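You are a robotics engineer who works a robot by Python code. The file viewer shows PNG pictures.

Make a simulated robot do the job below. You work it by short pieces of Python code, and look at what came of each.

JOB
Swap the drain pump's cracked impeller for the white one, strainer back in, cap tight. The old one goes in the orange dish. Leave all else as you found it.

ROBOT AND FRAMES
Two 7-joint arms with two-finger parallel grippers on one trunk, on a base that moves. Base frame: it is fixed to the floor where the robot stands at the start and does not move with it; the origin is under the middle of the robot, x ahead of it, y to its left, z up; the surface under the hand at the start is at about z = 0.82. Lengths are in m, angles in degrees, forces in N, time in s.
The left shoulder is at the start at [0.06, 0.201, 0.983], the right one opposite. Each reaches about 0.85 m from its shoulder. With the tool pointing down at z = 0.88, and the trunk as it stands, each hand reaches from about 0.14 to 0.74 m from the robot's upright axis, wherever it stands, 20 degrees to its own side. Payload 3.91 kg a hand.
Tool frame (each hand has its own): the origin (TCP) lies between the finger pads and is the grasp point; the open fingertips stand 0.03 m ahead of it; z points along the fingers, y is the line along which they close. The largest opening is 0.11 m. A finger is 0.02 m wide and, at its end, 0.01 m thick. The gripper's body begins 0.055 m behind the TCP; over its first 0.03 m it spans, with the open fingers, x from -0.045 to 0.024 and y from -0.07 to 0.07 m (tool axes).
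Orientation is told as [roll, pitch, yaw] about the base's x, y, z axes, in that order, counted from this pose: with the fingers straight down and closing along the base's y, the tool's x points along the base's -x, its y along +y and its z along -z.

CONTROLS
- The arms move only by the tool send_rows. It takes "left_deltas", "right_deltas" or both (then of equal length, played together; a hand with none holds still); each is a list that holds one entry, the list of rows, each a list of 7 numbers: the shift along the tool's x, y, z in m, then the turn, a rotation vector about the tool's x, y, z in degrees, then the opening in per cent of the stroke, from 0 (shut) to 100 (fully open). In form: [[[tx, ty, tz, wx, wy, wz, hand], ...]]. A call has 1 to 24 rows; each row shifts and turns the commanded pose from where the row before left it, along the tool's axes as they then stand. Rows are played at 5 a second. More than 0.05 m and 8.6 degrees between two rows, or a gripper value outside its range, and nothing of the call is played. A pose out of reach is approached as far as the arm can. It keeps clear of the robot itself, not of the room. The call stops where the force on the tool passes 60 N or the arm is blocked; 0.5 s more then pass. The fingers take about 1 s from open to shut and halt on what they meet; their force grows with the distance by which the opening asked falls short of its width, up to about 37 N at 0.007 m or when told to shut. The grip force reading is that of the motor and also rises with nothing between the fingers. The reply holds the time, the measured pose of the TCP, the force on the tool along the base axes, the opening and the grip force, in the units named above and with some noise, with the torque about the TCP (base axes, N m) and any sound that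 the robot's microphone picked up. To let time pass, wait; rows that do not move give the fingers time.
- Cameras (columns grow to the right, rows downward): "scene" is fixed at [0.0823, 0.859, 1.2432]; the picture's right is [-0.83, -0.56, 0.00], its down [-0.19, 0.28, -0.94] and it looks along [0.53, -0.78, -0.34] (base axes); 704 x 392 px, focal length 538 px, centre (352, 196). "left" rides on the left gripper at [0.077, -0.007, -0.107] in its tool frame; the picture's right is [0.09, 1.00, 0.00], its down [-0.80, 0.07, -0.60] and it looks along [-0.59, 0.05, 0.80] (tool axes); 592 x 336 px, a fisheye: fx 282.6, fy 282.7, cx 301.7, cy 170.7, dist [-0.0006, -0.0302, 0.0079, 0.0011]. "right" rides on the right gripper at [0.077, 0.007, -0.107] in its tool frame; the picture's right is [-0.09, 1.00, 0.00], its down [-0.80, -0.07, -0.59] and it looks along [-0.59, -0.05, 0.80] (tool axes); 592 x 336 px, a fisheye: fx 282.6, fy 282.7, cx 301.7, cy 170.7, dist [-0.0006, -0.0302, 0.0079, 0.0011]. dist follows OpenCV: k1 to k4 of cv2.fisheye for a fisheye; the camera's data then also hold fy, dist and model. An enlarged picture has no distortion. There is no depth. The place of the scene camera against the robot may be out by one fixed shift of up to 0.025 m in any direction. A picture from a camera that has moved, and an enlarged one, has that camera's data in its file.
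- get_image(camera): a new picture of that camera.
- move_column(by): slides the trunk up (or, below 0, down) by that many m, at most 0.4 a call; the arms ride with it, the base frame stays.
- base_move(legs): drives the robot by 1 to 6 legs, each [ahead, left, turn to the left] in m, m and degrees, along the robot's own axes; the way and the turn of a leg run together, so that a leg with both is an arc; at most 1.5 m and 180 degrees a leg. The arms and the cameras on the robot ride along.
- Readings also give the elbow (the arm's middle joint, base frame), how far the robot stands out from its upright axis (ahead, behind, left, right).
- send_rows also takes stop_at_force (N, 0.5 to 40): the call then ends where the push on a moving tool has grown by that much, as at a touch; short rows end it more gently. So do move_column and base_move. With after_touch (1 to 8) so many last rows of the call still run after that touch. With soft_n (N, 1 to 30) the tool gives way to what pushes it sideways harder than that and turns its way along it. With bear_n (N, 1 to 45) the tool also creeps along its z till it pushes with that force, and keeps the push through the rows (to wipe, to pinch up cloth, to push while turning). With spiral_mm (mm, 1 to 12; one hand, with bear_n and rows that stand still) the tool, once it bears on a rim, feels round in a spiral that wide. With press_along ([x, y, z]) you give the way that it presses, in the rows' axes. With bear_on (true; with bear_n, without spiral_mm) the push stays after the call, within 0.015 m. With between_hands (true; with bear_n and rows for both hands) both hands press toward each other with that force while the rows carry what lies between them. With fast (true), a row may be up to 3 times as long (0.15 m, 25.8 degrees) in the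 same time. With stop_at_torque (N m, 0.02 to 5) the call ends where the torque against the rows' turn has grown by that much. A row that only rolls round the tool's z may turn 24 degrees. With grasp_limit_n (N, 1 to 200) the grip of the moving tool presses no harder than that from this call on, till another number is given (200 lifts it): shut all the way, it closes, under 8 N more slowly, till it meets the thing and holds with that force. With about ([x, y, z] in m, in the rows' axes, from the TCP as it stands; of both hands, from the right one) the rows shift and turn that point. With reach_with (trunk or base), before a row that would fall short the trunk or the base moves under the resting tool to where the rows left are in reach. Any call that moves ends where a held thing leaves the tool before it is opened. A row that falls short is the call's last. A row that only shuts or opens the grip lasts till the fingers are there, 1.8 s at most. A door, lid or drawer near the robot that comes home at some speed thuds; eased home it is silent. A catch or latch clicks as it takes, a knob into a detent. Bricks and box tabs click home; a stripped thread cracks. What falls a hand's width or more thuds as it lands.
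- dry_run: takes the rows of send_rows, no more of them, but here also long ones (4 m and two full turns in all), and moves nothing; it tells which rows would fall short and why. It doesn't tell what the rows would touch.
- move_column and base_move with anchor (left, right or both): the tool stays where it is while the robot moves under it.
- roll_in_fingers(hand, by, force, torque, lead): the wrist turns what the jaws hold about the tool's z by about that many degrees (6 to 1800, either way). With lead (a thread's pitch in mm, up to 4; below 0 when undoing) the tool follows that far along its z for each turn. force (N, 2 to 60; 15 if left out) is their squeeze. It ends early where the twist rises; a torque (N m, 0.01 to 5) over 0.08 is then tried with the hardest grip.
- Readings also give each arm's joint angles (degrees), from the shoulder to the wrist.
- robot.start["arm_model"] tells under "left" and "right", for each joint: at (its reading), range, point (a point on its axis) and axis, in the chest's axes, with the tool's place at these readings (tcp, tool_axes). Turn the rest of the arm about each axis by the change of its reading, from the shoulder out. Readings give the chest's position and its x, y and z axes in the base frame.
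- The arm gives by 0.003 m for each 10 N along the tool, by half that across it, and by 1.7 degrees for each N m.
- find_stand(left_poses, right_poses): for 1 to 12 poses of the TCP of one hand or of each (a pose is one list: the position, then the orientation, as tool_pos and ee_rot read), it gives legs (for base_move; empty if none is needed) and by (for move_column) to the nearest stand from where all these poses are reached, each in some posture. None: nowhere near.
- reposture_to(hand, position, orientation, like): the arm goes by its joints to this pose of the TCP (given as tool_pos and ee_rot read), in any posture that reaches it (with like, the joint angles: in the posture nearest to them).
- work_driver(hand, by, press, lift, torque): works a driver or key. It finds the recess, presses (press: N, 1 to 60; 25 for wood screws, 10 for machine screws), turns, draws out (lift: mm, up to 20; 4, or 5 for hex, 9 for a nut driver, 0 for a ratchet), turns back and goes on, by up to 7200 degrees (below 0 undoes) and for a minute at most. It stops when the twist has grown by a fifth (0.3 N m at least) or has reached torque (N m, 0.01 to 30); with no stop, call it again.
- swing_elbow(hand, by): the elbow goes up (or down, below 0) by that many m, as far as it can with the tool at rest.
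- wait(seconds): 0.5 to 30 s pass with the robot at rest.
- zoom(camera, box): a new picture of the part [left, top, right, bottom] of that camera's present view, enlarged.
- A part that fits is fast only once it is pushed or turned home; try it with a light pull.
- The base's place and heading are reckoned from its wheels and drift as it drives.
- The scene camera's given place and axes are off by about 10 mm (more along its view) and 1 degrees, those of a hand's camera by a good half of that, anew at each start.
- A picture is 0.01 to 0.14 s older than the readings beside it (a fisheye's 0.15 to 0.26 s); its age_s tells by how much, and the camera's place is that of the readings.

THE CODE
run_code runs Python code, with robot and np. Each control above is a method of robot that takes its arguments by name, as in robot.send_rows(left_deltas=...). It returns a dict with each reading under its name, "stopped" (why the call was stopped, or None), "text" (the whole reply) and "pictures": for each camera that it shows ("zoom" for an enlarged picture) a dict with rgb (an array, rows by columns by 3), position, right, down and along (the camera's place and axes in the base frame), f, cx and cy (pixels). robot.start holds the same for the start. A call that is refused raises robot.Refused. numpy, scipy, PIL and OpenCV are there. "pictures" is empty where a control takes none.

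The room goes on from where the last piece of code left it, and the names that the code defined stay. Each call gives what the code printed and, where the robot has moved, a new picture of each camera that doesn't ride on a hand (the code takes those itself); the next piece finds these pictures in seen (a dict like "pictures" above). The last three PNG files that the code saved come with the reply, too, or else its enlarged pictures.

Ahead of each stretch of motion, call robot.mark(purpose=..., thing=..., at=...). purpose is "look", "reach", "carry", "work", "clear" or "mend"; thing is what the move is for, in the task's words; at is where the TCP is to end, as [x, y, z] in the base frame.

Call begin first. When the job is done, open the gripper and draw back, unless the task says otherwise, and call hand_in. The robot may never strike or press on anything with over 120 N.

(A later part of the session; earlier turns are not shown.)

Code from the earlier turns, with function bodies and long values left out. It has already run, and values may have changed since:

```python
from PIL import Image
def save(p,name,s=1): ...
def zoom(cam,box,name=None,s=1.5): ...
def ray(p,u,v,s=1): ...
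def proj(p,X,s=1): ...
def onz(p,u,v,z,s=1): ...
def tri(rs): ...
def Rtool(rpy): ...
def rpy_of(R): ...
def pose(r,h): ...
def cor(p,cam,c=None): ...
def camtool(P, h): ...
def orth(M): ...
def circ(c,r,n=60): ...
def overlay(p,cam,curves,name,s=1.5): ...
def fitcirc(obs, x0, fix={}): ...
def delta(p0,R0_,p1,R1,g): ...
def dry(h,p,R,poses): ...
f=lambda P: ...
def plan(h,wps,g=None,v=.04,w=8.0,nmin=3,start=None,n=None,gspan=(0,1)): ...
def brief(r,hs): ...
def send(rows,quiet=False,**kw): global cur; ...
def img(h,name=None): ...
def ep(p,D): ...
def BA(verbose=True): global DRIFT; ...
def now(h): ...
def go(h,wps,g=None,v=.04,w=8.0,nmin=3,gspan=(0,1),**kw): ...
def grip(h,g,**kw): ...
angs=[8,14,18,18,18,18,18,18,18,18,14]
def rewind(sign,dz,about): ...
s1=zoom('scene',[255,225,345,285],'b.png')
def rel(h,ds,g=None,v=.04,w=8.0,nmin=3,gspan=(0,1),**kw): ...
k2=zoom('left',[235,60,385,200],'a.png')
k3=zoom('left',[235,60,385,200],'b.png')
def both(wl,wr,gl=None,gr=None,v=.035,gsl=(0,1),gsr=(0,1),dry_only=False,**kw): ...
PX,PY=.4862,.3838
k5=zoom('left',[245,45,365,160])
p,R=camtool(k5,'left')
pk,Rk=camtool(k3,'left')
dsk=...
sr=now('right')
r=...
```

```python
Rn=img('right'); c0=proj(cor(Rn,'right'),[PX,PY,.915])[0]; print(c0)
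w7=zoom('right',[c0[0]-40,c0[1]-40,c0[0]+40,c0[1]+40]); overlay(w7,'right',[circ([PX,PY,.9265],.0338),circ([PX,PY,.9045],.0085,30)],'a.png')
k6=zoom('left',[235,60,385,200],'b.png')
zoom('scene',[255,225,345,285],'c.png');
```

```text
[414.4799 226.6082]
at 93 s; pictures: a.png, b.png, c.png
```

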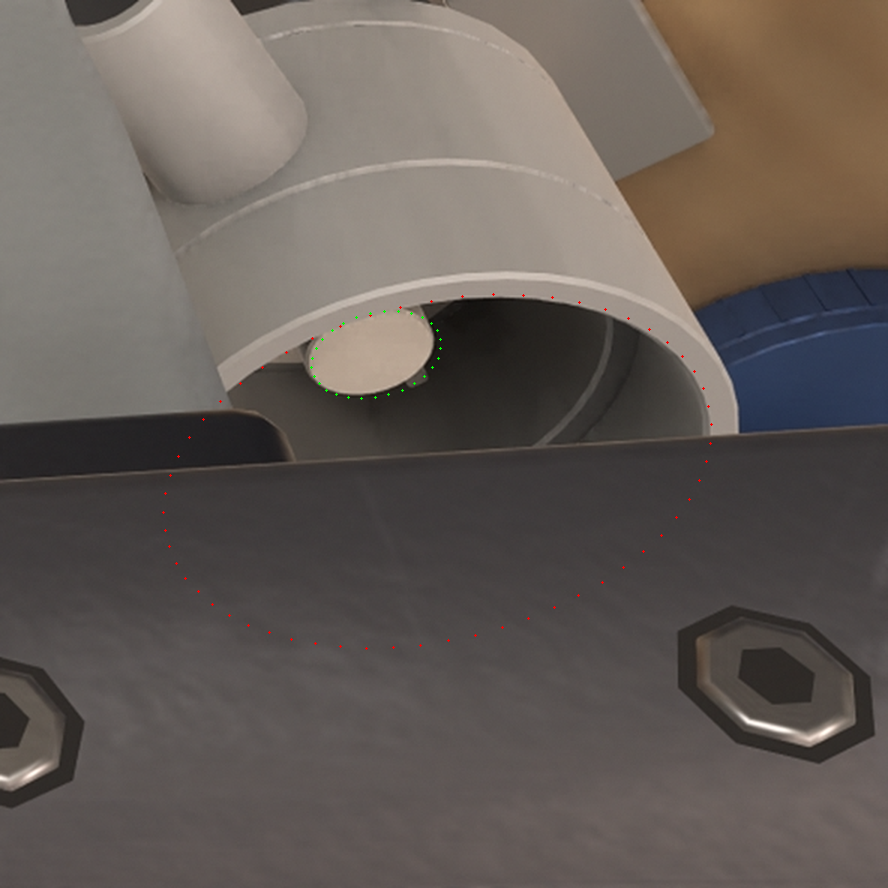

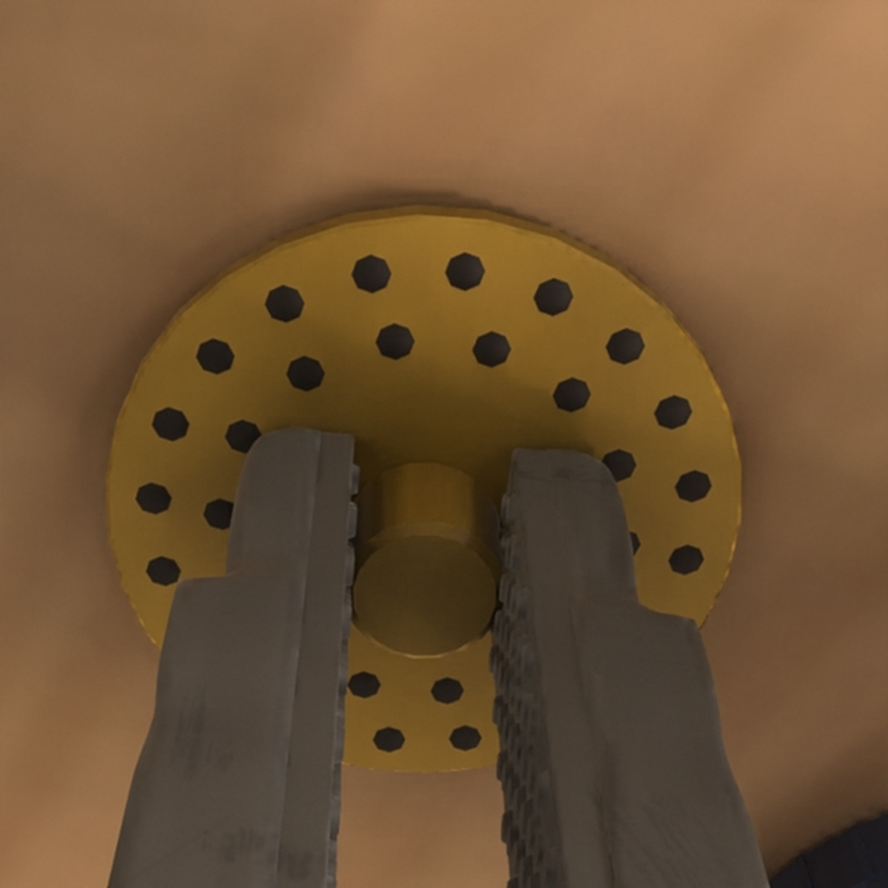

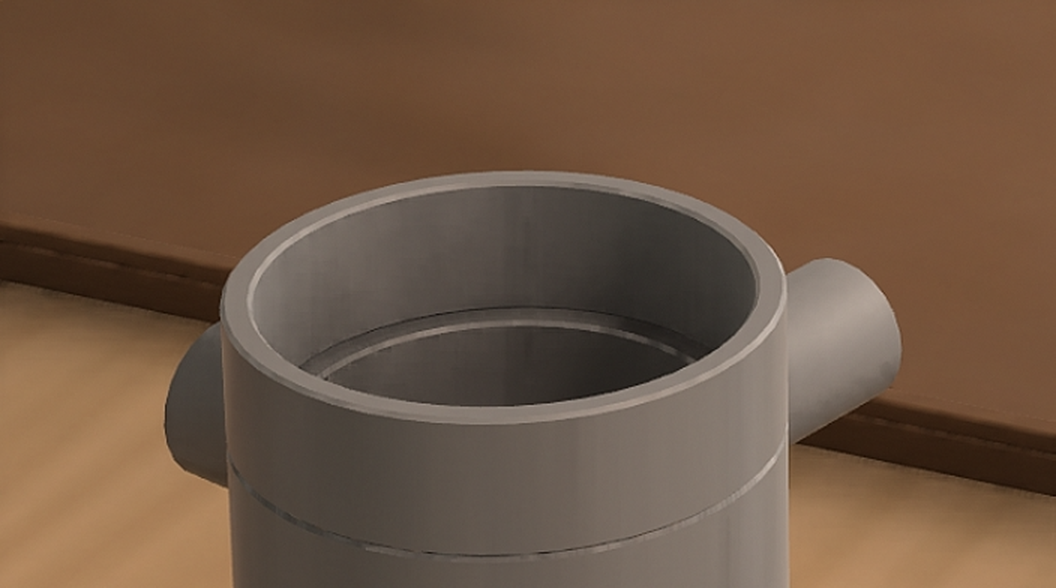

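```python
robot.mark(purpose='carry',thing="strainer",at=[PX,PY,.9425])
s=now('left'); s[:3]=(s[:3]+2*np.array([.5676,.544,.8543]))/3
send({'left':plan('left',[[.566,.542,.90,0,0,125],[.548,.505,.975,0,0,125],[.505,.42,.992,0,0,125],[.4866,.3833,.9655,0,0,125]],v=.035,start=s)})
```

```text
t 95.8 stopped: None
  left [0.4852, 0.383, 0.965] [0.0, 0.1, 125.0] F [-0.3, 0.7, -0.1] T [0.03, 0.02, -0.01] op 0.0141 gf 19.0 j7 150.6
  >> left joints allow a turn about the tool's z of: [330.0, -20.0]
at 96 s; pictures: scene
```

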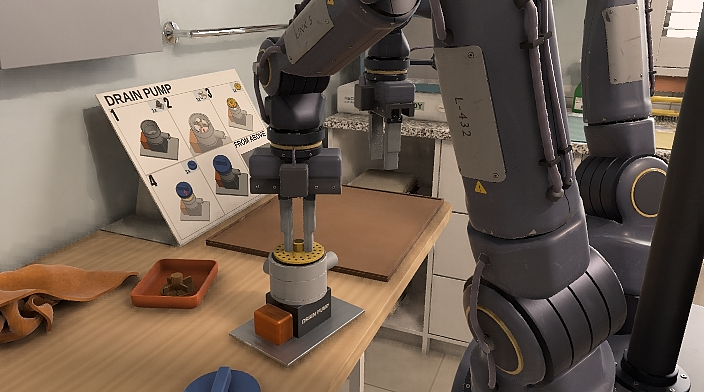

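```python
k7=zoom('left',[235,60,385,200]); p,R=camtool(k7,'left'); print(p,rpy_of(R))
overlay(k7,'left',[circ([p[0],p[1],.926],.038)],'a.png')
s7=zoom('scene',[255,225,345,285],'b.png')
```

```text
[0.4856 0.3824 0.9648] [ -0.0132   0.0318 125.0121]
at 96 s; pictures: a.png, b.png
```

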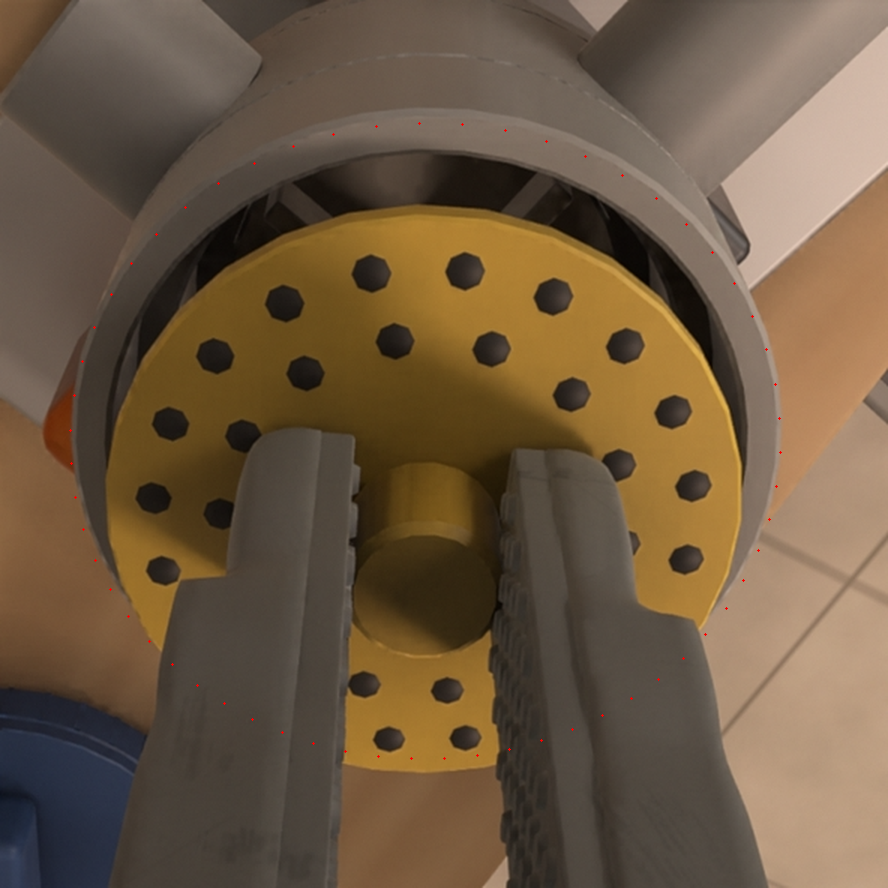

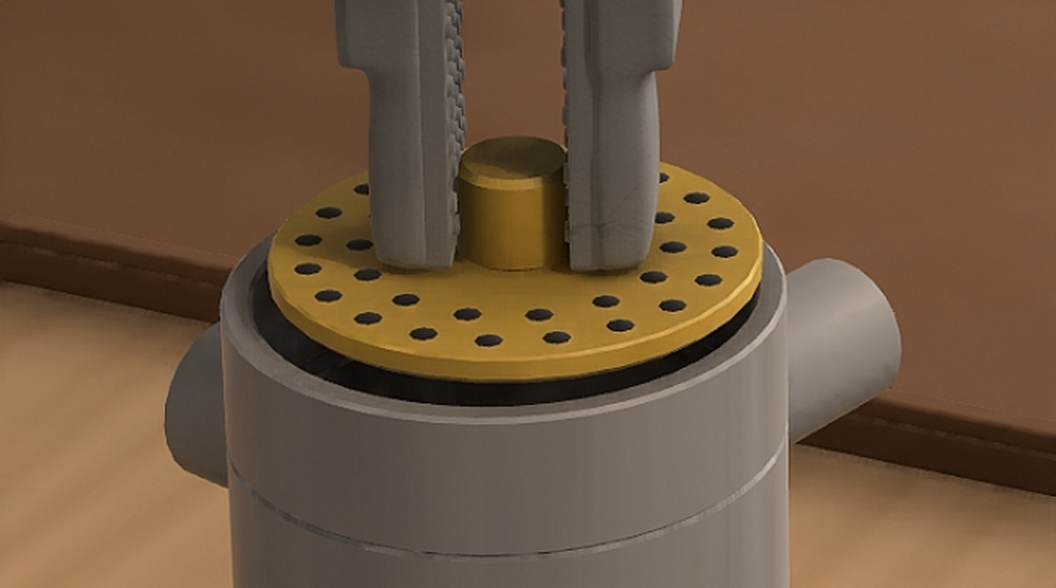

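```python
cur=robot.wait(seconds=.5); brief(cur,['left'])
k7=zoom('left',[235,60,385,200]); p,R=camtool(k7,'left'); print(p,rpy_of(R))
overlay(k7,'left',[circ([p[0],p[1],.926],.038)],'a.png')
s7=zoom('scene',[255,225,345,285],'b.png')
```

```text
t 96.3 stopped: None
  left [0.4853, 0.3833, 0.9651] [0.0, 0.1, 125.0] F [0.2, -0.1, 0.0] T [0.03, -0.02, 0.0] op 0.0141 gf 19.2 j7 150.5
  >> left_mean force: [-0.26, -0.17, -0.39]
  >> right_mean force: [-0.06, 0.47, -0.22]
[0.4857 0.3827 0.9648] [  0.0288   0.0134 125.0138]
at 96 s; pictures: scene, a.png, b.png
```

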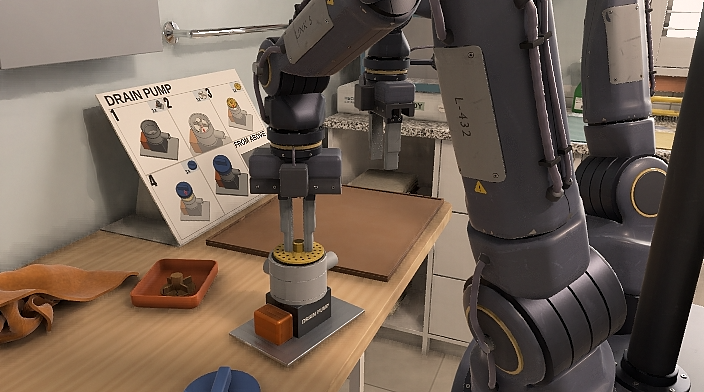

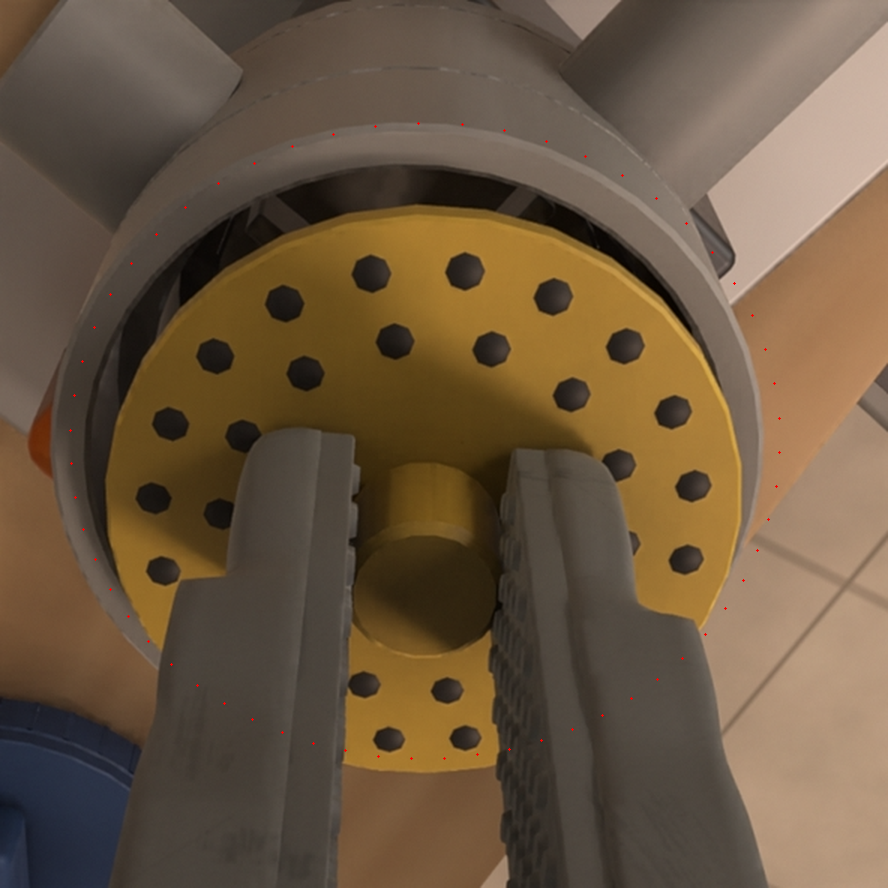

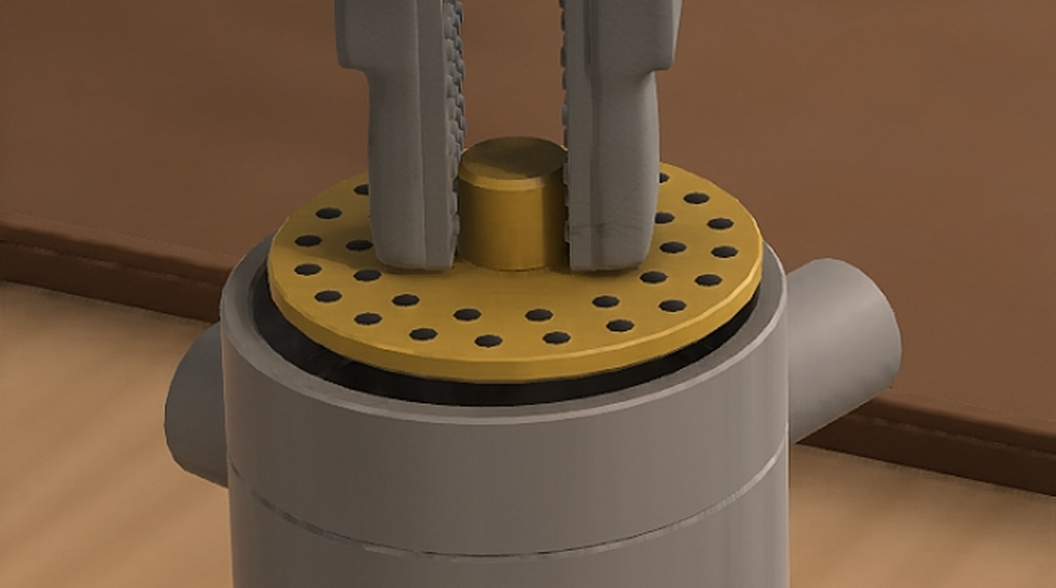

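```python
ro=[(52,450),(65,345),(130,238),(245,156),(340,127),(420,123),(520,140),(620,190),(710,285),(758,400),(762,470),(745,550),(75,560),(130,640)]
c,e=fitcirc([('left',k7,1.5,ro)],[.486,.385,.927,.038],{2:p[2]-.039});print(c,e,R.T@(c[:3]-p))
p2,R2=camtool(k2,'left')
ro2=[(25,550),(42,445),(110,335),(235,245),(340,214),(420,209),(530,224),(650,280),(750,375),(812,495),(818,570),(790,670),(735,755),(130,775),(50,665)]
c2,e=fitcirc([('left',k2,1.5,ro2)],[.486,.385,.927,.038],{2:p2[2]-.0167});print(c2,e,R2.T@(c2[:3]-p2))
d=R.T@(c[:3]-p)-R2.T@(c2[:3]-p2); d[0]+=.0006; print(d)
assert abs(d[0])<.002 and abs(d[1]+.0019)<.001
r=send({'left':[[d[0]*.6,d[1]*.6,.0005,0,0,0,0],[d[0]*.4,d[1]*.4,.001,0,0,0,0]]+[[0,0,.002,0,0,0,0]]*3+[[0,0,.003,0,0,0,0]]*3+[[0,0,.002,0,0,0,0]]*7},stop_at_force=4)
```

```text
[0.487  0.3842 0.9258 0.0382] 0.21432022385559454 [-0.0005 -0.002   0.039 ]
[0.4877 0.3849 0.9259 0.0379] 0.28052028736008694 [-0.0007 -0.0006  0.0167]
[ 0.0007 -0.0014  0.0223]
t 99.6 stopped: stopped in row 14 (left hand): the force on the tool changed by as much as was asked; the commanded pose now lies on the row's line, as far along as the tool got
  left [0.4876, 0.3838, 0.942] [0.0, 0.0, 125.0] F [0.2, -0.1, 0.1] T [-0.01, 0.03, -0.01] op 0.0141 gf 19.1 j7 150.4
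  >> left joints allow a turn about the tool's z of: [360.0, -20.0]
  >> stopped in row 14 (left hand): the force on the tool changed by as much as was asked; the commanded pose now lies on the row's line, as far along as the tool got
at 100 s; pictures: scene
```

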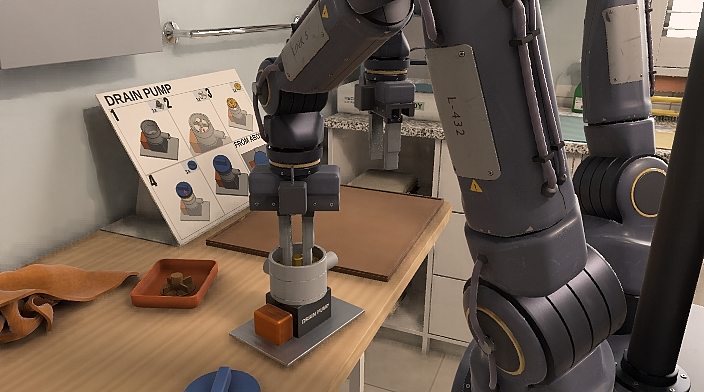

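```python
robot.mark(purpose='clear',thing="strainer",at=[PX,PY,.98])
grip('left',24)
robot.mark(purpose='reach',thing="drain pump's cap",at=[.4564,.5558,.8667])
s=now('left'); s[:3]=(s[:3]+np.array(cur['left_tool_pos'])+[.4876,.3838,.942])/3
send({'left':plan('left',[[s[0],s[1]+.001,.975,0,0,125],[.478,.44,.99,0,0,125],[.459,.54,.945,0,0,125.2],[.4564,.5558,.895,0,0,125.2]],g=27,v=.035,start=s,gspan=(.4,.6))})
cur=robot.wait(seconds=.5)
g3=zoom('left',[230,40,390,190]); p,R=camtool(g3,'left'); print(p,rpy_of(R))
overlay(g3,'left',[circ([p[0],p[1],.8335],.0429)],'a.png')
s8=zoom('scene',[255,225,345,285]); Image.fromarray(np.vstack([s1['rgb'],s8['rgb']])).save('b.png')
```

```text
t 100.4 stopped: None
  left [0.4873, 0.3841, 0.9418] [0.1, 0.0, 125.0] F [-0.4, -0.4, -1.1] T [0.0, 0.0, 0.02] op 0.0263 gf 0.1 j7 150.4
  >> left_mean force: [-0.17, -0.02, 0.49]
  >> right_mean force: [-0.12, -0.16, 0.26]
  >> left joints allow a turn about the tool's z of: [360.0, -20.0]
t 102.8 stopped: None
  left [0.4555, 0.5553, 0.8955] [0.2, 0.1, 125.1] F [0.1, -0.6, 0.9] T [-0.02, 0.01, 0.02] op 0.0293 gf 0.1 j7 118.7
  >> left joints allow a turn about the tool's z of: [290.0, -50.0]
[0.457  0.5539 0.8955] [  0.1886   0.0988 125.0483]
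at 103 s; pictures: scene, a.png, b.png
```

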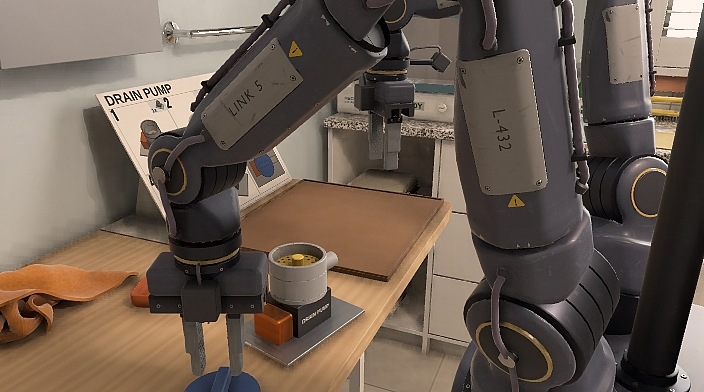

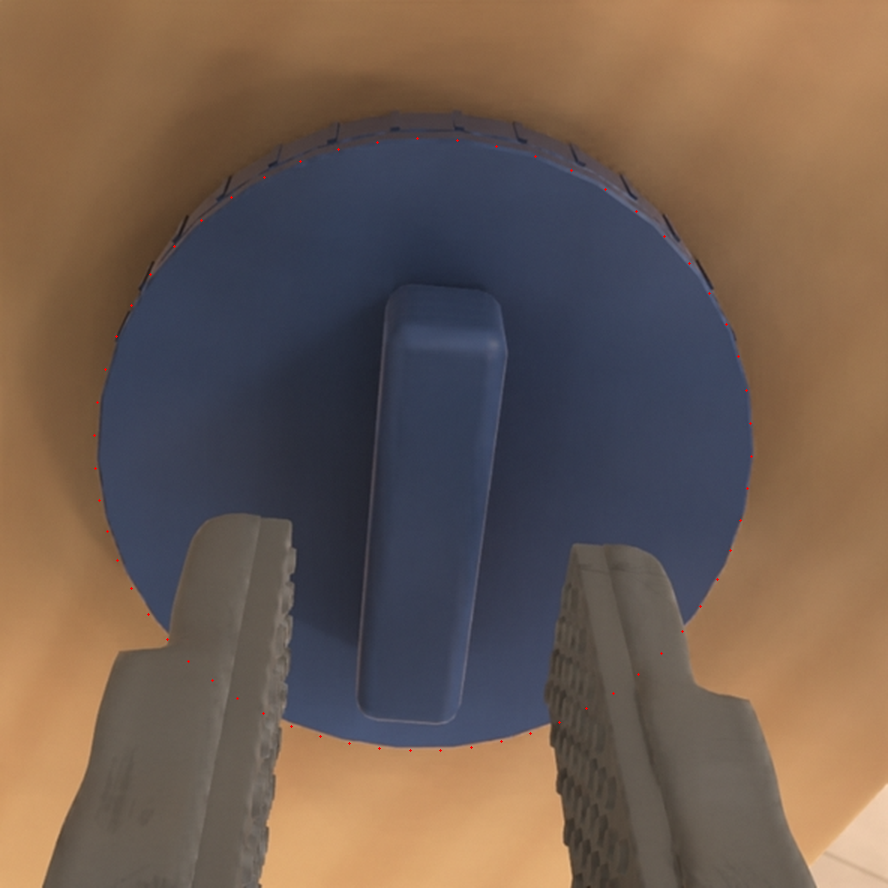

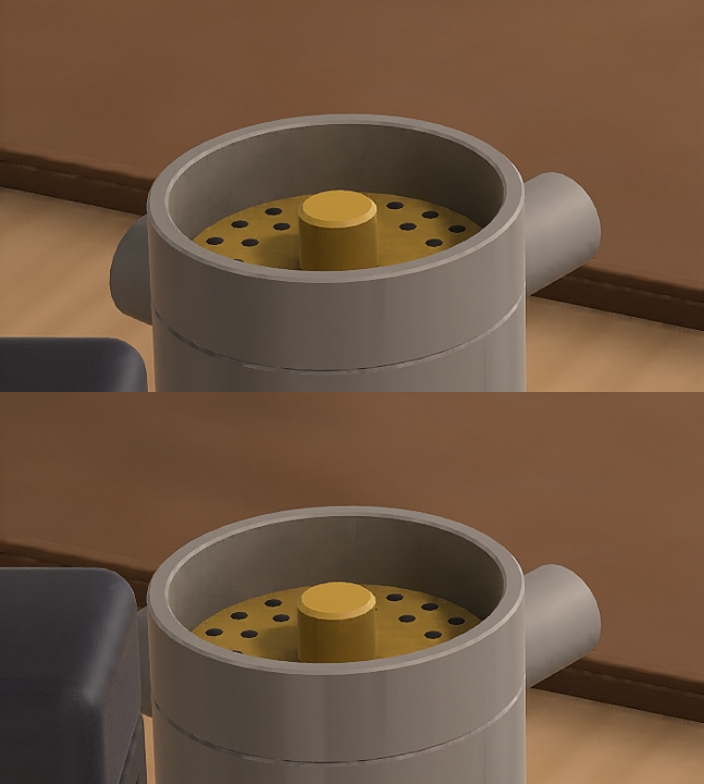

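```python
send({'left':[[.0001,.00012,.005,0,0,0,27],[.0001,.00012,.010,0,0,0,27],[0,0,.009,0,0,0,27],[0,0,.005,0,0,0,27]]})
a=np.array(cur['left_tool_pos'])
grip('left',0,grasp_limit_n=200)
robot.mark(purpose='carry',thing="drain pump's cap",at=[PX,PY,.971])
s=now('left'); s[:3]=(s[:3]+np.array(cur['left_tool_pos'])+a)/3; s[2]=.8665
send({'left':plan('left',[[.457,.553,.92,0,0,126],[.463,.515,.995,0,0,129],[.48,.42,1.008,0,0,134],[.4868,.3842,.982,0,0,135]],v=.035,start=s)})
cur=robot.wait(seconds=.5)
g4=zoom('left',[225,50,400,205]); p,R=camtool(g4,'left'); print(p,rpy_of(R))
overlay(g4,'left',[p+circ([0,0,.033],.0429)@R.T,circ([p[0],p[1],.9068],.038)],'a.png')
s9=zoom('scene',[255,225,345,285],'b.png')
```

```text
t 104.5 stopped: None
  left [0.4549, 0.5568, 0.8689] [0.2, 0.1, 125.1] F [-0.5, 0.8, -0.4] T [-0.03, -0.01, 0.03] op 0.0293 gf 0.1 j7 117.7
  >> left joints allow a turn about the tool's z of: [300.0, -120.0]
t 105.3 stopped: None
  left [0.4547, 0.5567, 0.8691] [-0.3, 0.2, 125.1] F [-0.5, 0.2, -0.3] T [-0.03, -0.03, 0.05] op 0.0126 gf 36.8 j7 118.2
  >> left_mean force: [-0.15, -0.06, -0.44]
  >> right_mean force: [0.1, -0.15, 0.14]
  >> left joints allow a turn about the tool's z of: [300.0, -120.0]
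t 107.9 stopped: None
  left [0.4871, 0.3843, 0.9819] [0.2, 0.2, 135.2] F [-0.1, 0.4, -0.3] T [0.01, 0.01, 0.01] op 0.0126 gf 36.8 j7 160.2
  >> left joints allow a turn about the tool's z of: [340.0, -10.0]
[0.4878 0.3838 0.9814] [  0.3733   0.0852 135.1376]
at 108 s; pictures: scene, a.png, b.png
```

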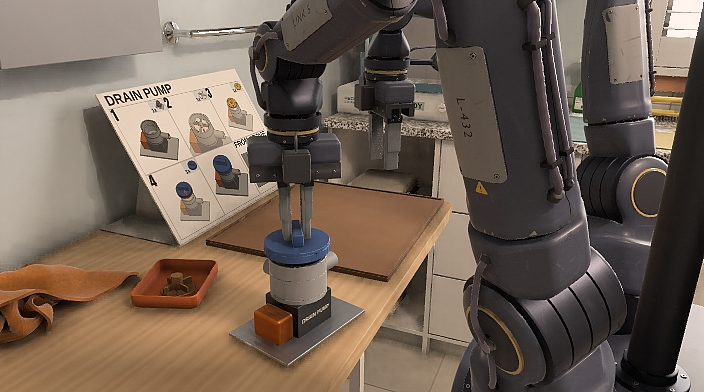

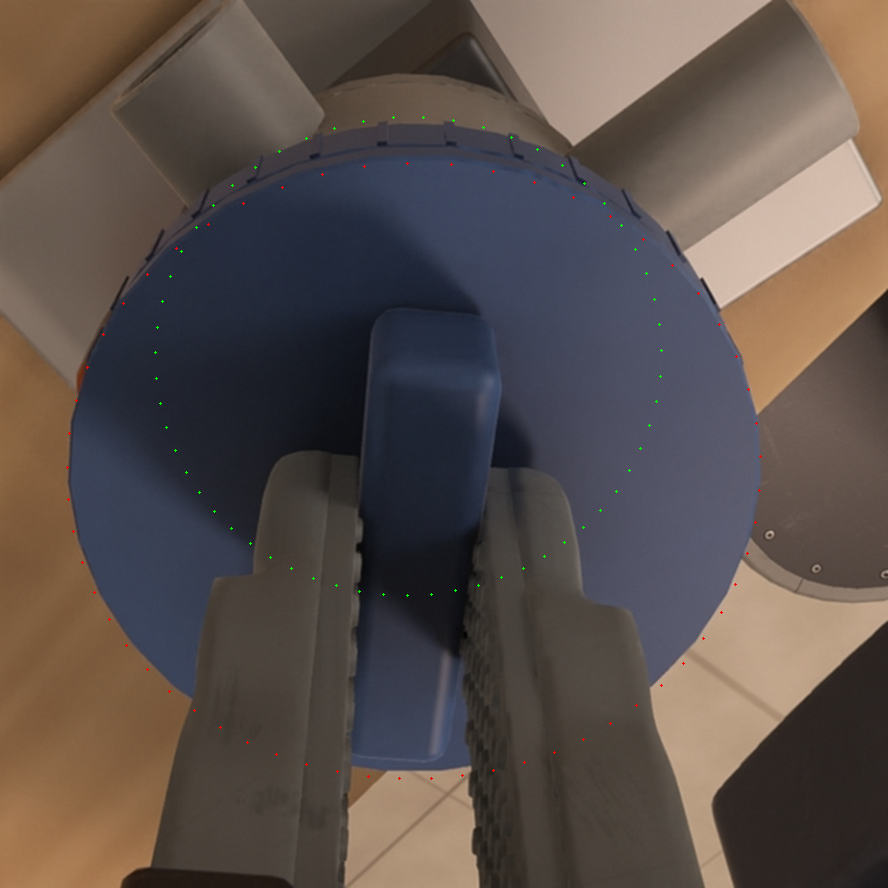

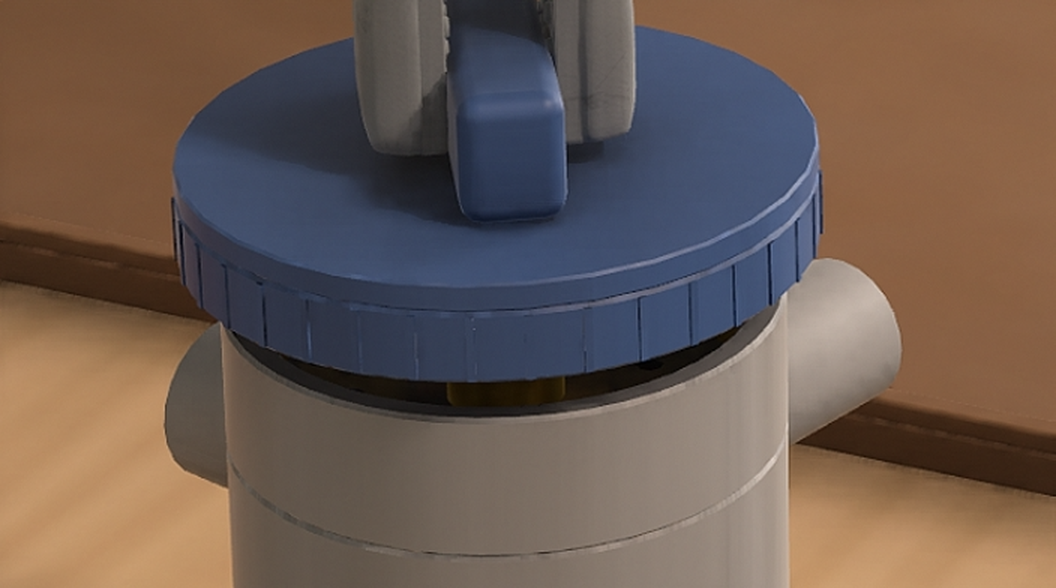

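```python
def oncyl(q,u,v,c,r,s=1.5):
    o,d=ray(q,u,v,s); a=d[:2]@d[:2]; b=2*(o[:2]-c[:2])@d[:2]; cc=(o[:2]-c[:2])@(o[:2]-c[:2])-r*r
    return o+d*(-b-np.sqrt(b*b-4*a*cc))/(2*a)
J1=oncyl(cor(k7,'left'),242,73,c,.038); J2=oncyl(cor(k2,'left'),241,133,c2,.038)
print(J1-np.r_[c[:2],0],J2-np.r_[c2[:2],0])
Jr=(J1-np.r_[c[:2],0]+J2-np.r_[c2[:2],0])/2
axis=onz(cor(g4,'left'),324,115,Jr[2],1.5)-Jr; print('axis',axis,R.T@(np.r_[axis[:2],p[2]-.04]-p))
B=oncyl(cor(k2,'left'),420,46,c2,.038); Bg=onz(cor(g4,'left'),405,73,B[2],1.5); print(B[2],np.linalg.norm(Bg[:2]-p[:2])-.038)
capo=[(69,470),(85,375),(150,268),(260,188),(410,159),(540,183),(660,258),(740,365),(761,465),(745,555),(700,635),(410,770),(185,692),(110,612)]
for dz in (.033,.034):
    cc_,e=fitcirc([('left',g4,1.5,capo)],[.486,.385,.95,.043],{2:p[2]-dz});print(cc_,e,R.T@(cc_[:3]-p))
```

```text
[ 0.0358 -0.0127  0.8867] [ 0.0356 -0.0132  0.8884]
axis [0.486  0.3846 0.    ] [-0.0019  0.0004  0.04  ]
0.8731850147390273 -0.0012796755504608723
[0.4883 0.383  0.9484 0.0424] 0.3297538703385334 [0.0009 0.0001 0.033 ]
[0.4879 0.3833 0.9474 0.0427] 0.33207521511860416 [0.0004 0.0001 0.034 ]
at 108 s; pictures: none, as the robot has not moved
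```

```python
r=send({'left':[[-.0012,.00015,.0005,0,0,0,0],[-.0008,.0001,.001,0,0,0,0]]+[[0,0,.002,0,0,0,0]]*9},stop_at_force=4)
s10=zoom('scene',[255,225,345,285],'b.png')
```

```text
t 110.6 stopped: stopped in row 8 (left hand): the force on the tool changed by as much as was asked; the commanded pose now lies on the row's line, as far along as the tool got
  left [0.4864, 0.3848, 0.9715] [0.1, 0.1, 135.2] F [-1.6, 0.5, -1.0] T [0.04, -0.06, 0.04] op 0.0126 gf 36.9 j7 160.4
  >> left joints allow a turn about the tool's z of: [340.0, -10.0]
  >> stopped in row 8 (left hand): the force on the tool changed by as much as was asked; the commanded pose now lies on the row's line, as far along as the tool got
at 111 s; pictures: scene, b.png
```

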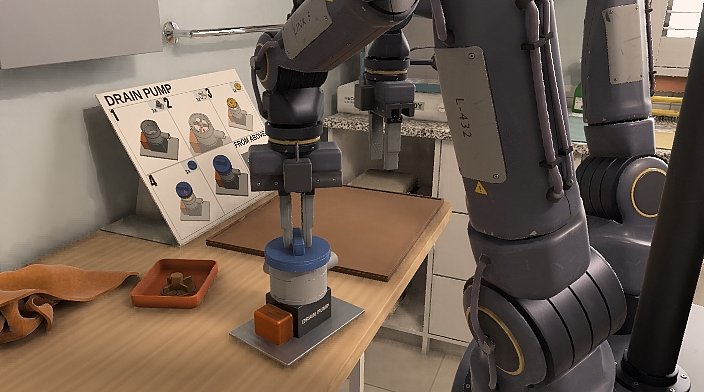

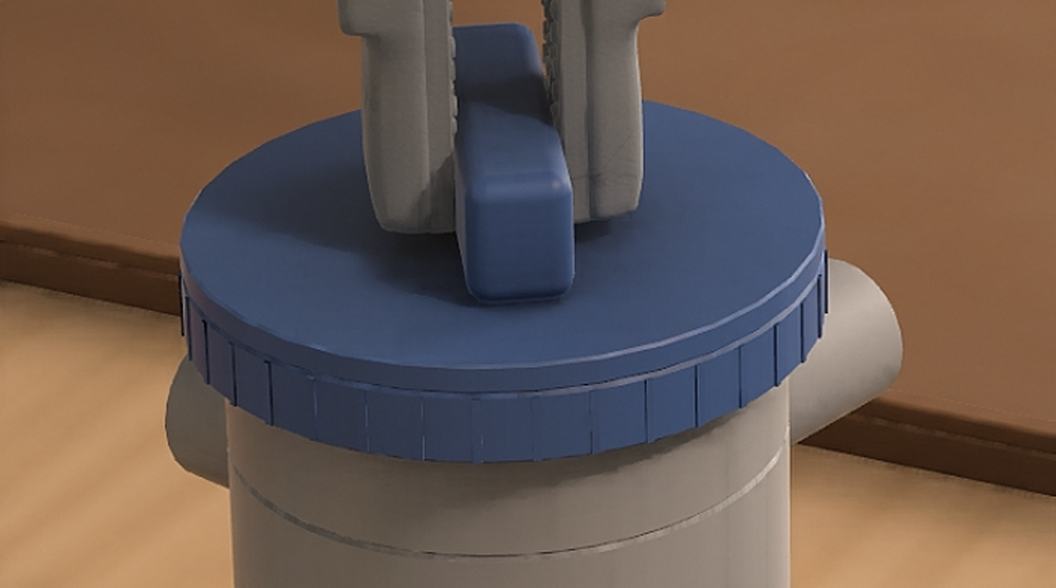

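```python
robot.mark(purpose='work',thing="drain pump's cap",at=[PX,PY,.9655])
A1=[4,10,15]+[18]*15+[13,8]
rows=[[0,0,.003*a/360+(.0009 if i<2 else 0),0,0,a,0] for i,a in enumerate(A1)]
t=robot.dry_run(left_deltas=[rows])['text'];print(sum(A1),t)
if 'every row' in t:
    r=send({'left':rows},about=[.0004,0,0],stop_at_torque=.35)
    zoom('scene',[255,225,345,285],'b.png'); zoom('scene',[220,190,380,375],'a.png')
```

```text
320 every row is in reach
t 114.9 stopped: None
  left [0.4863, 0.3846, 0.9693] [-0.1, -0.1, 174.9] F [-4.2, 0.0, 2.0] T [0.01, -0.18, 0.04] op 0.0126 gf 37.0 j7 -152.7
  >> left joints allow a turn about the tool's z of: [20.0, -330.0]
at 115 s; pictures: scene, b.png, a.png
```

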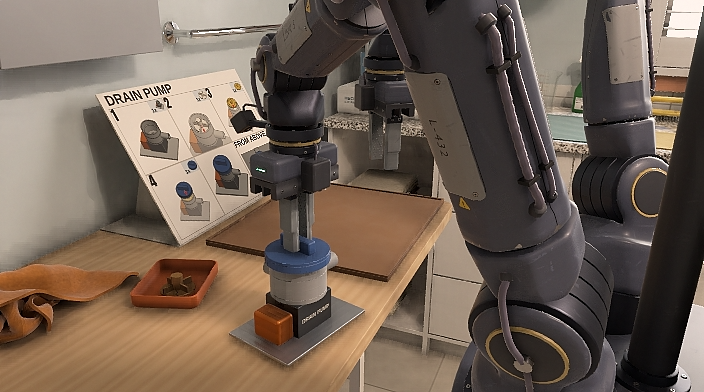

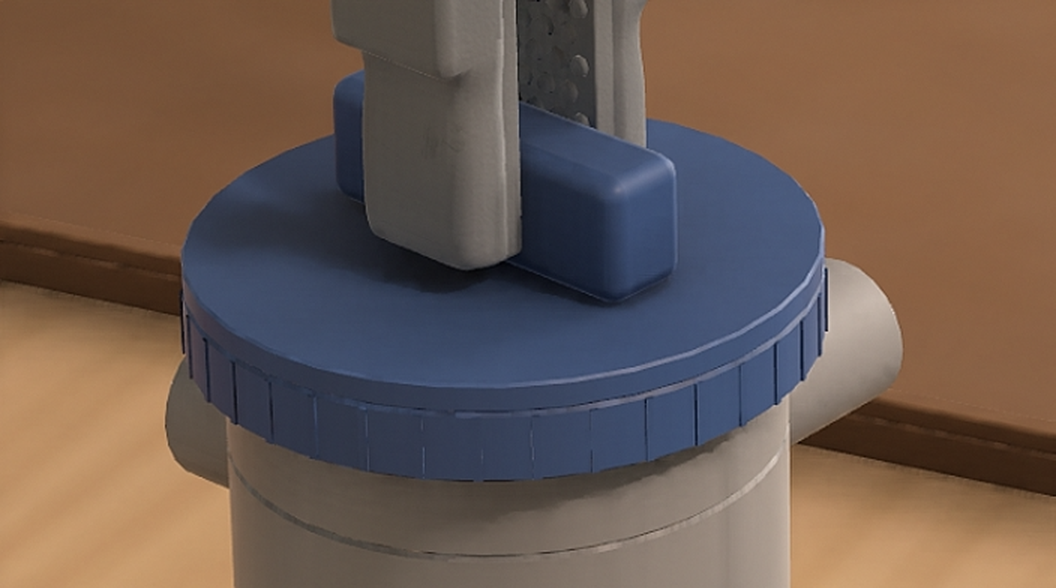

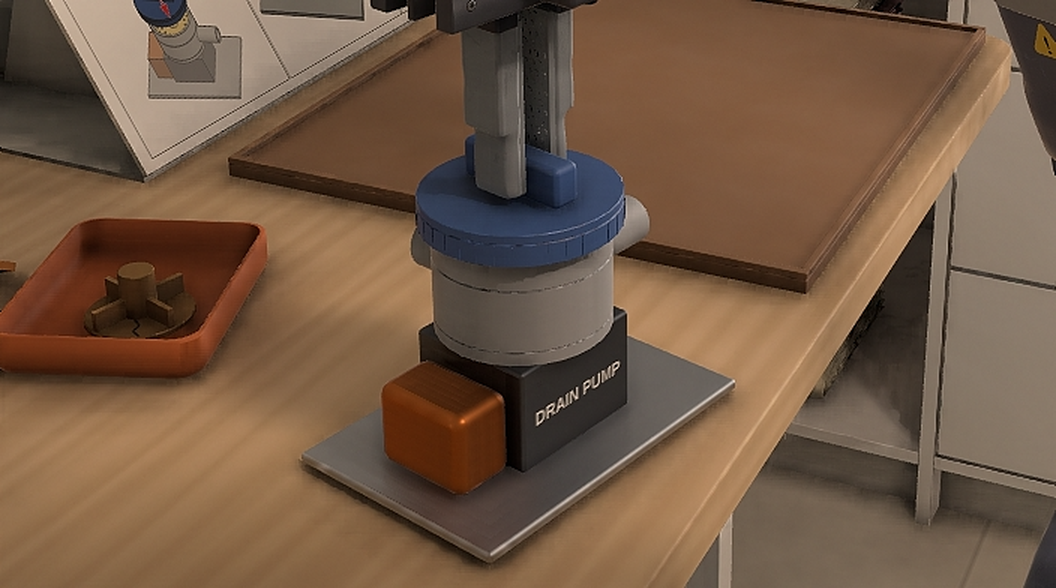

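```python
def rewind2(shift,dz,about):
    grip('left',60,quiet=True)
    p,R=pose(cur,'left'); d=R.T@np.array([*shift,0])
    rows=[[0,0,dz/10,0,0,-a,60] for a in (8,16,22,22,22,22,22,22,16,8)]; rows[0][0]=d[0]; rows[0][1]=d[1]
    send({'left':rows},about=about,quiet=True)
    grip('left',0)
rewind2([-.0005,0],-.0004,[.0004,0,0])
r=send({'left':[[0,0,.003*a/360+(.0004 if i<2 else 0),0,0,a,0] for i,a in enumerate(angs)]},about=[.0004,0,0],stop_at_torque=.35)
zoom('scene',[255,225,345,285],'b.png'); zoom('scene',[220,190,380,375],'a.png');
```

```text
t 120.7 stopped: None
  left [0.4863, 0.3849, 0.9683] [-0.1, 0.2, -5.2] F [-0.6, 0.0, 0.7] T [-0.04, 0.0, 0.02] op 0.0129 gf 37.1 j7 22.6
  >> left_mean force: [-0.14, -0.13, -0.16]
  >> right_mean force: [0.07, -0.17, -0.16]
  >> left joints allow a turn about the tool's z of: [200.0, -150.0]
t 123.5 stopped: None
  left [0.4861, 0.3848, 0.9667] [0.1, 0.0, 174.8] F [0.7, -2.4, 2.3] T [0.12, -0.24, 0.02] op 0.0129 gf 36.9 j7 -153.0
  >> left joints allow a turn about the tool's z of: [20.0, -330.0]
at 123 s; pictures: scene, b.png, a.png
```

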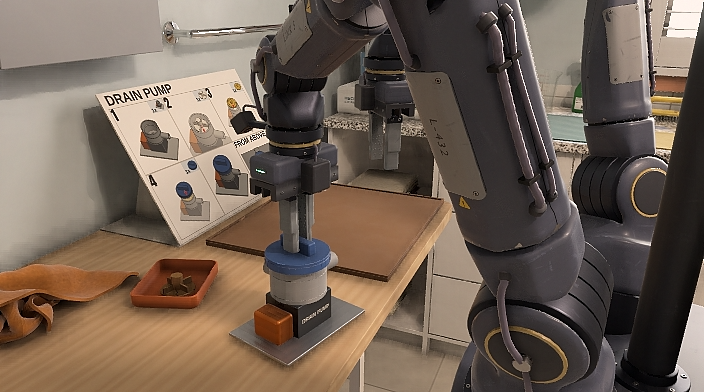

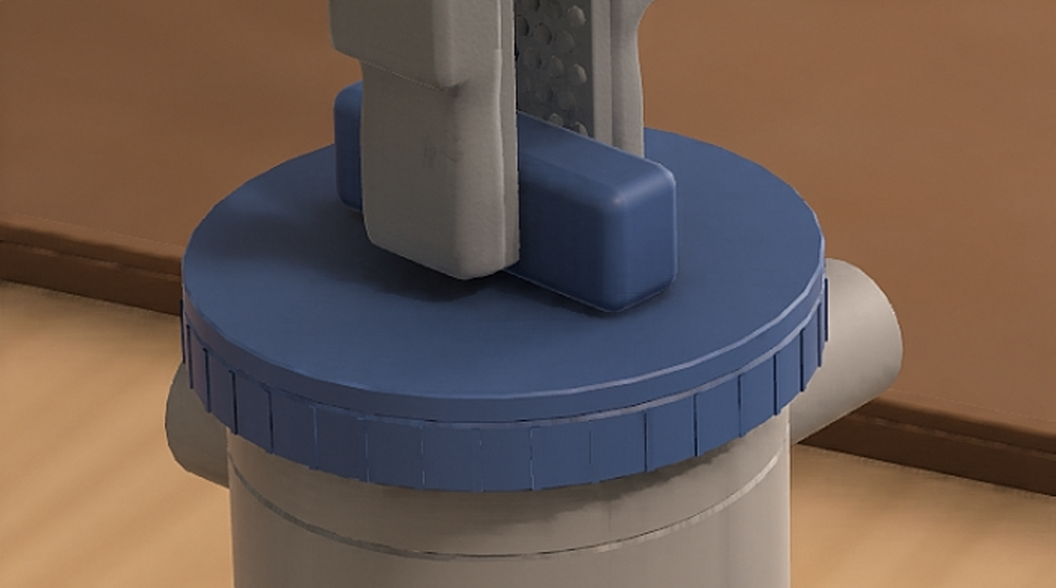

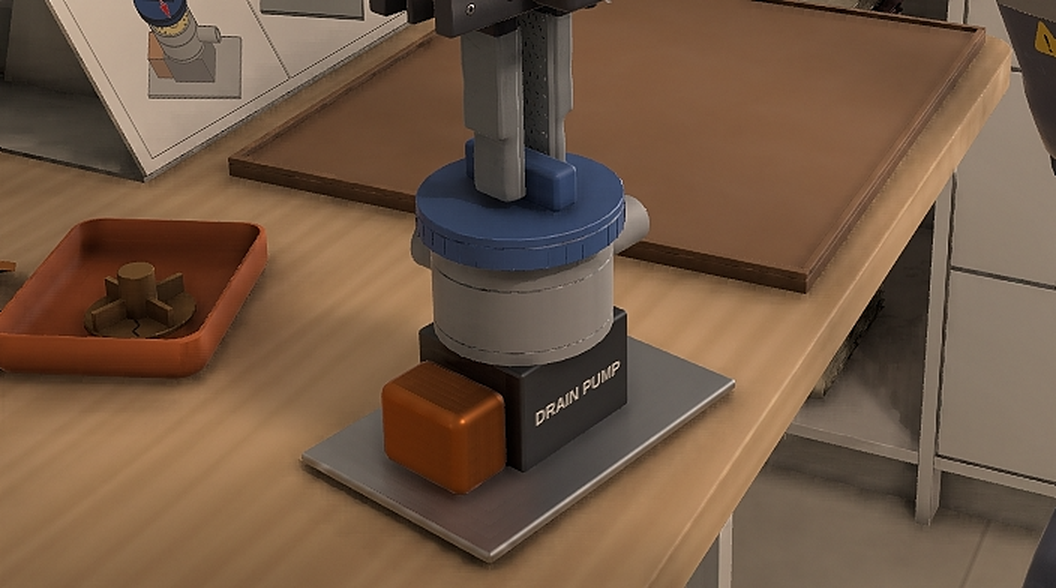

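```python
rewind2([.0001,-.0003],-.0005,[.0004,0,0])
for tot in (195,210,225,240,260):
    print(tot,robot.dry_run(left_deltas=[[[0,0,0,0,0,tot/20,0]]*20])['text'][:150])
A3=[8,14,18,18,18,18,18,18,16,14,10,8,6,5,4]
r=send({'left':[[0,0,.003*a/360+(.0004 if i<2 else 0),0,0,a,0] for i,a in enumerate(A3)]},about=[.0004,0,0],stop_at_torque=.35)
zoom('scene',[255,225,345,285],'b.png'); zoom('scene',[220,190,380,375],'a.png');
```

```text
t 128.4 stopped: None
  left [0.4866, 0.3856, 0.9684] [-0.2, 0.4, -5.0] F [0.1, -1.3, 1.1] T [-0.07, 0.03, 0.01] op 0.0128 gf 36.7 j7 22.6
  >> left_mean force: [-0.07, -0.39, 0.28]
  >> right_mean force: [-0.33, -0.12, -0.18]
  >> left joints allow a turn about the tool's z of: [200.0, -150.0]
195 every row is in reach
210 every row is in reach
225 every row is in reach
240 every row is in reach
260 left hand would fall short: row 19, 20 (row 19: joint 6, 7 at its end (1 is at the shoulder); short by 0.001 m and 7.0 degrees; another posture of the
t 131.7 stopped: None
  left [0.4865, 0.3839, 0.9662] [0.0, 0.3, 162.0] F [0.5, -2.0, 1.5] T [-0.01, -0.37, 0.05] op 0.0128 gf 36.6 j7 -165.4
  >> left joints allow a turn about the tool's z of: [10.0, -350.0]
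at 132 s; pictures: scene, b.png, a.png
```

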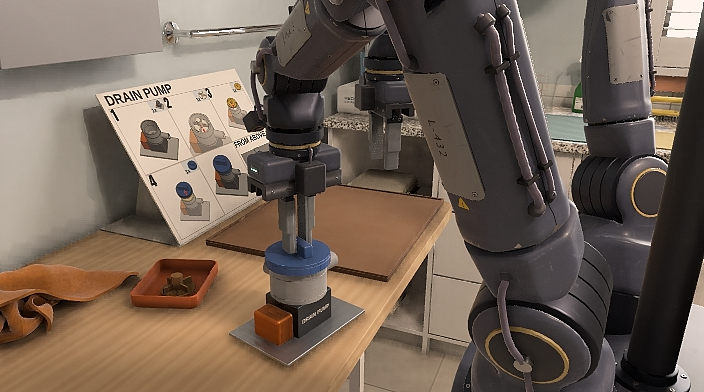

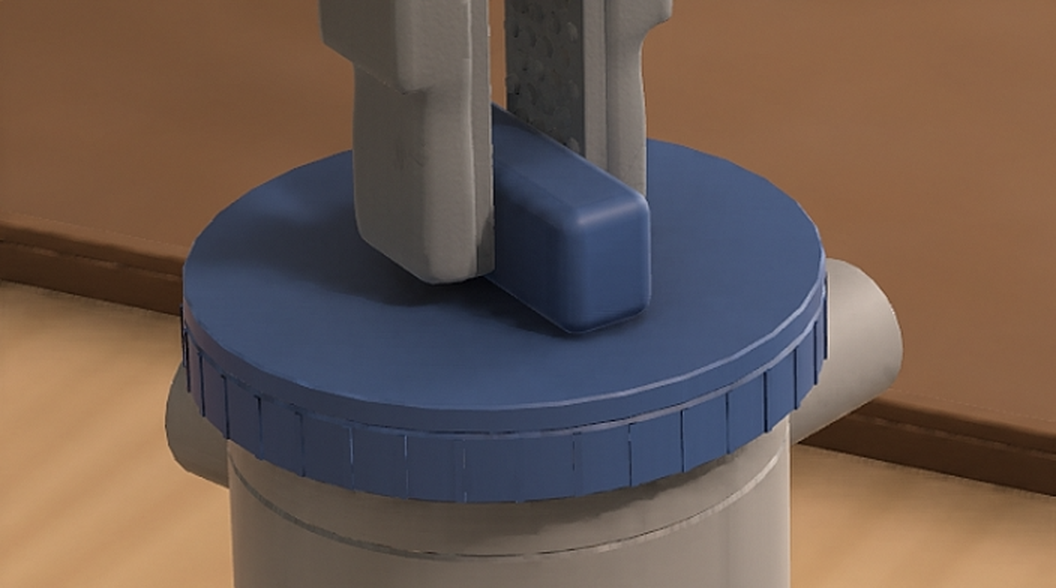

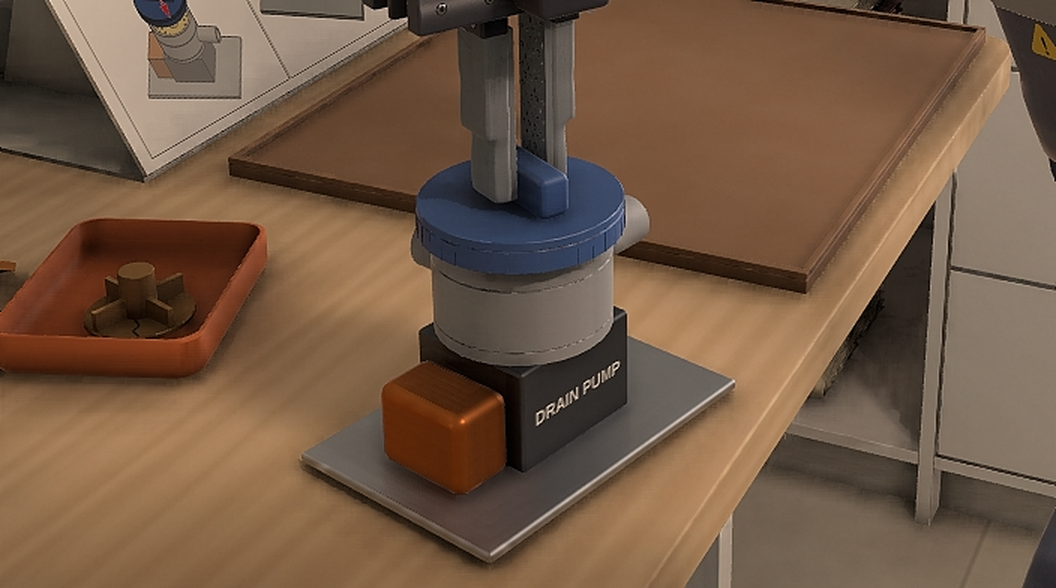

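```python
grip('left',60)
p,R=pose(cur,'left'); d=R.T@np.array([0,-.0003,0]); w=R.T@np.array([.1,-.35,0])
rows=[[0,0,.00005,0,0,-a,60] for a in (8,16,22,22,22,22,22,22,16,8)]; rows[0][:2]=d[:2]; rows[0][3:5]=w[:2]
send({'left':rows},about=[.0004,0,0],quiet=True)
grip('left',0)
before=zoom('scene',[220,190,380,375])
r=send({'left':[[0,0,.0015,0,0,2,0]]*2+[[0,0,.00003,0,0,3,0]]*20},about=[.0004,0,0],stop_at_torque=.6)
zoom('scene',[255,225,345,285],'b.png'); after=zoom('scene',[220,190,380,375],'a.png');
```

```text
t 132.9 stopped: None
  left [0.4863, 0.3838, 0.9646] [0.3, -0.3, 161.9] F [-0.4, -0.7, -0.3] T [-0.03, -0.01, 0.02] op 0.0658 gf 0.1 j7 -165.7
  >> left_mean force: [0.12, -0.82, 0.66]
  >> right_mean force: [0.1, -0.19, -0.04]
  >> left joints allow a turn about the tool's z of: [10.0, -350.0]
t 136.4 stopped: None
  left [0.4858, 0.3833, 0.964] [-0.1, -0.2, -17.9] F [-0.1, 2.5, -0.5] T [-0.02, -0.01, 0.02] op 0.0128 gf 36.9 j7 10.4
  >> left_mean force: [0.0, 0.46, -0.06]
  >> right_mean force: [0.1, 0.04, 0.02]
  >> left joints allow a turn about the tool's z of: [190.0, -170.0]
t 139.9 stopped: stopped in row 12 (left hand): the torque grew by the amount asked; the commanded pose is now the measured one
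  left [0.4861, 0.3832, 0.9638] [0.0, 0.0, -46.1] F [-1.2, 0.2, -0.1] T [0.03, -0.01, 0.13] op 0.0128 gf 36.7 j7 -17.4
  >> left joints allow a turn about the tool's z of: [160.0, -200.0]
  >> stopped in row 12 (left hand): the torque grew by the amount asked; the commanded pose is now the measured one
at 140 s; pictures: scene, b.png, a.png
```

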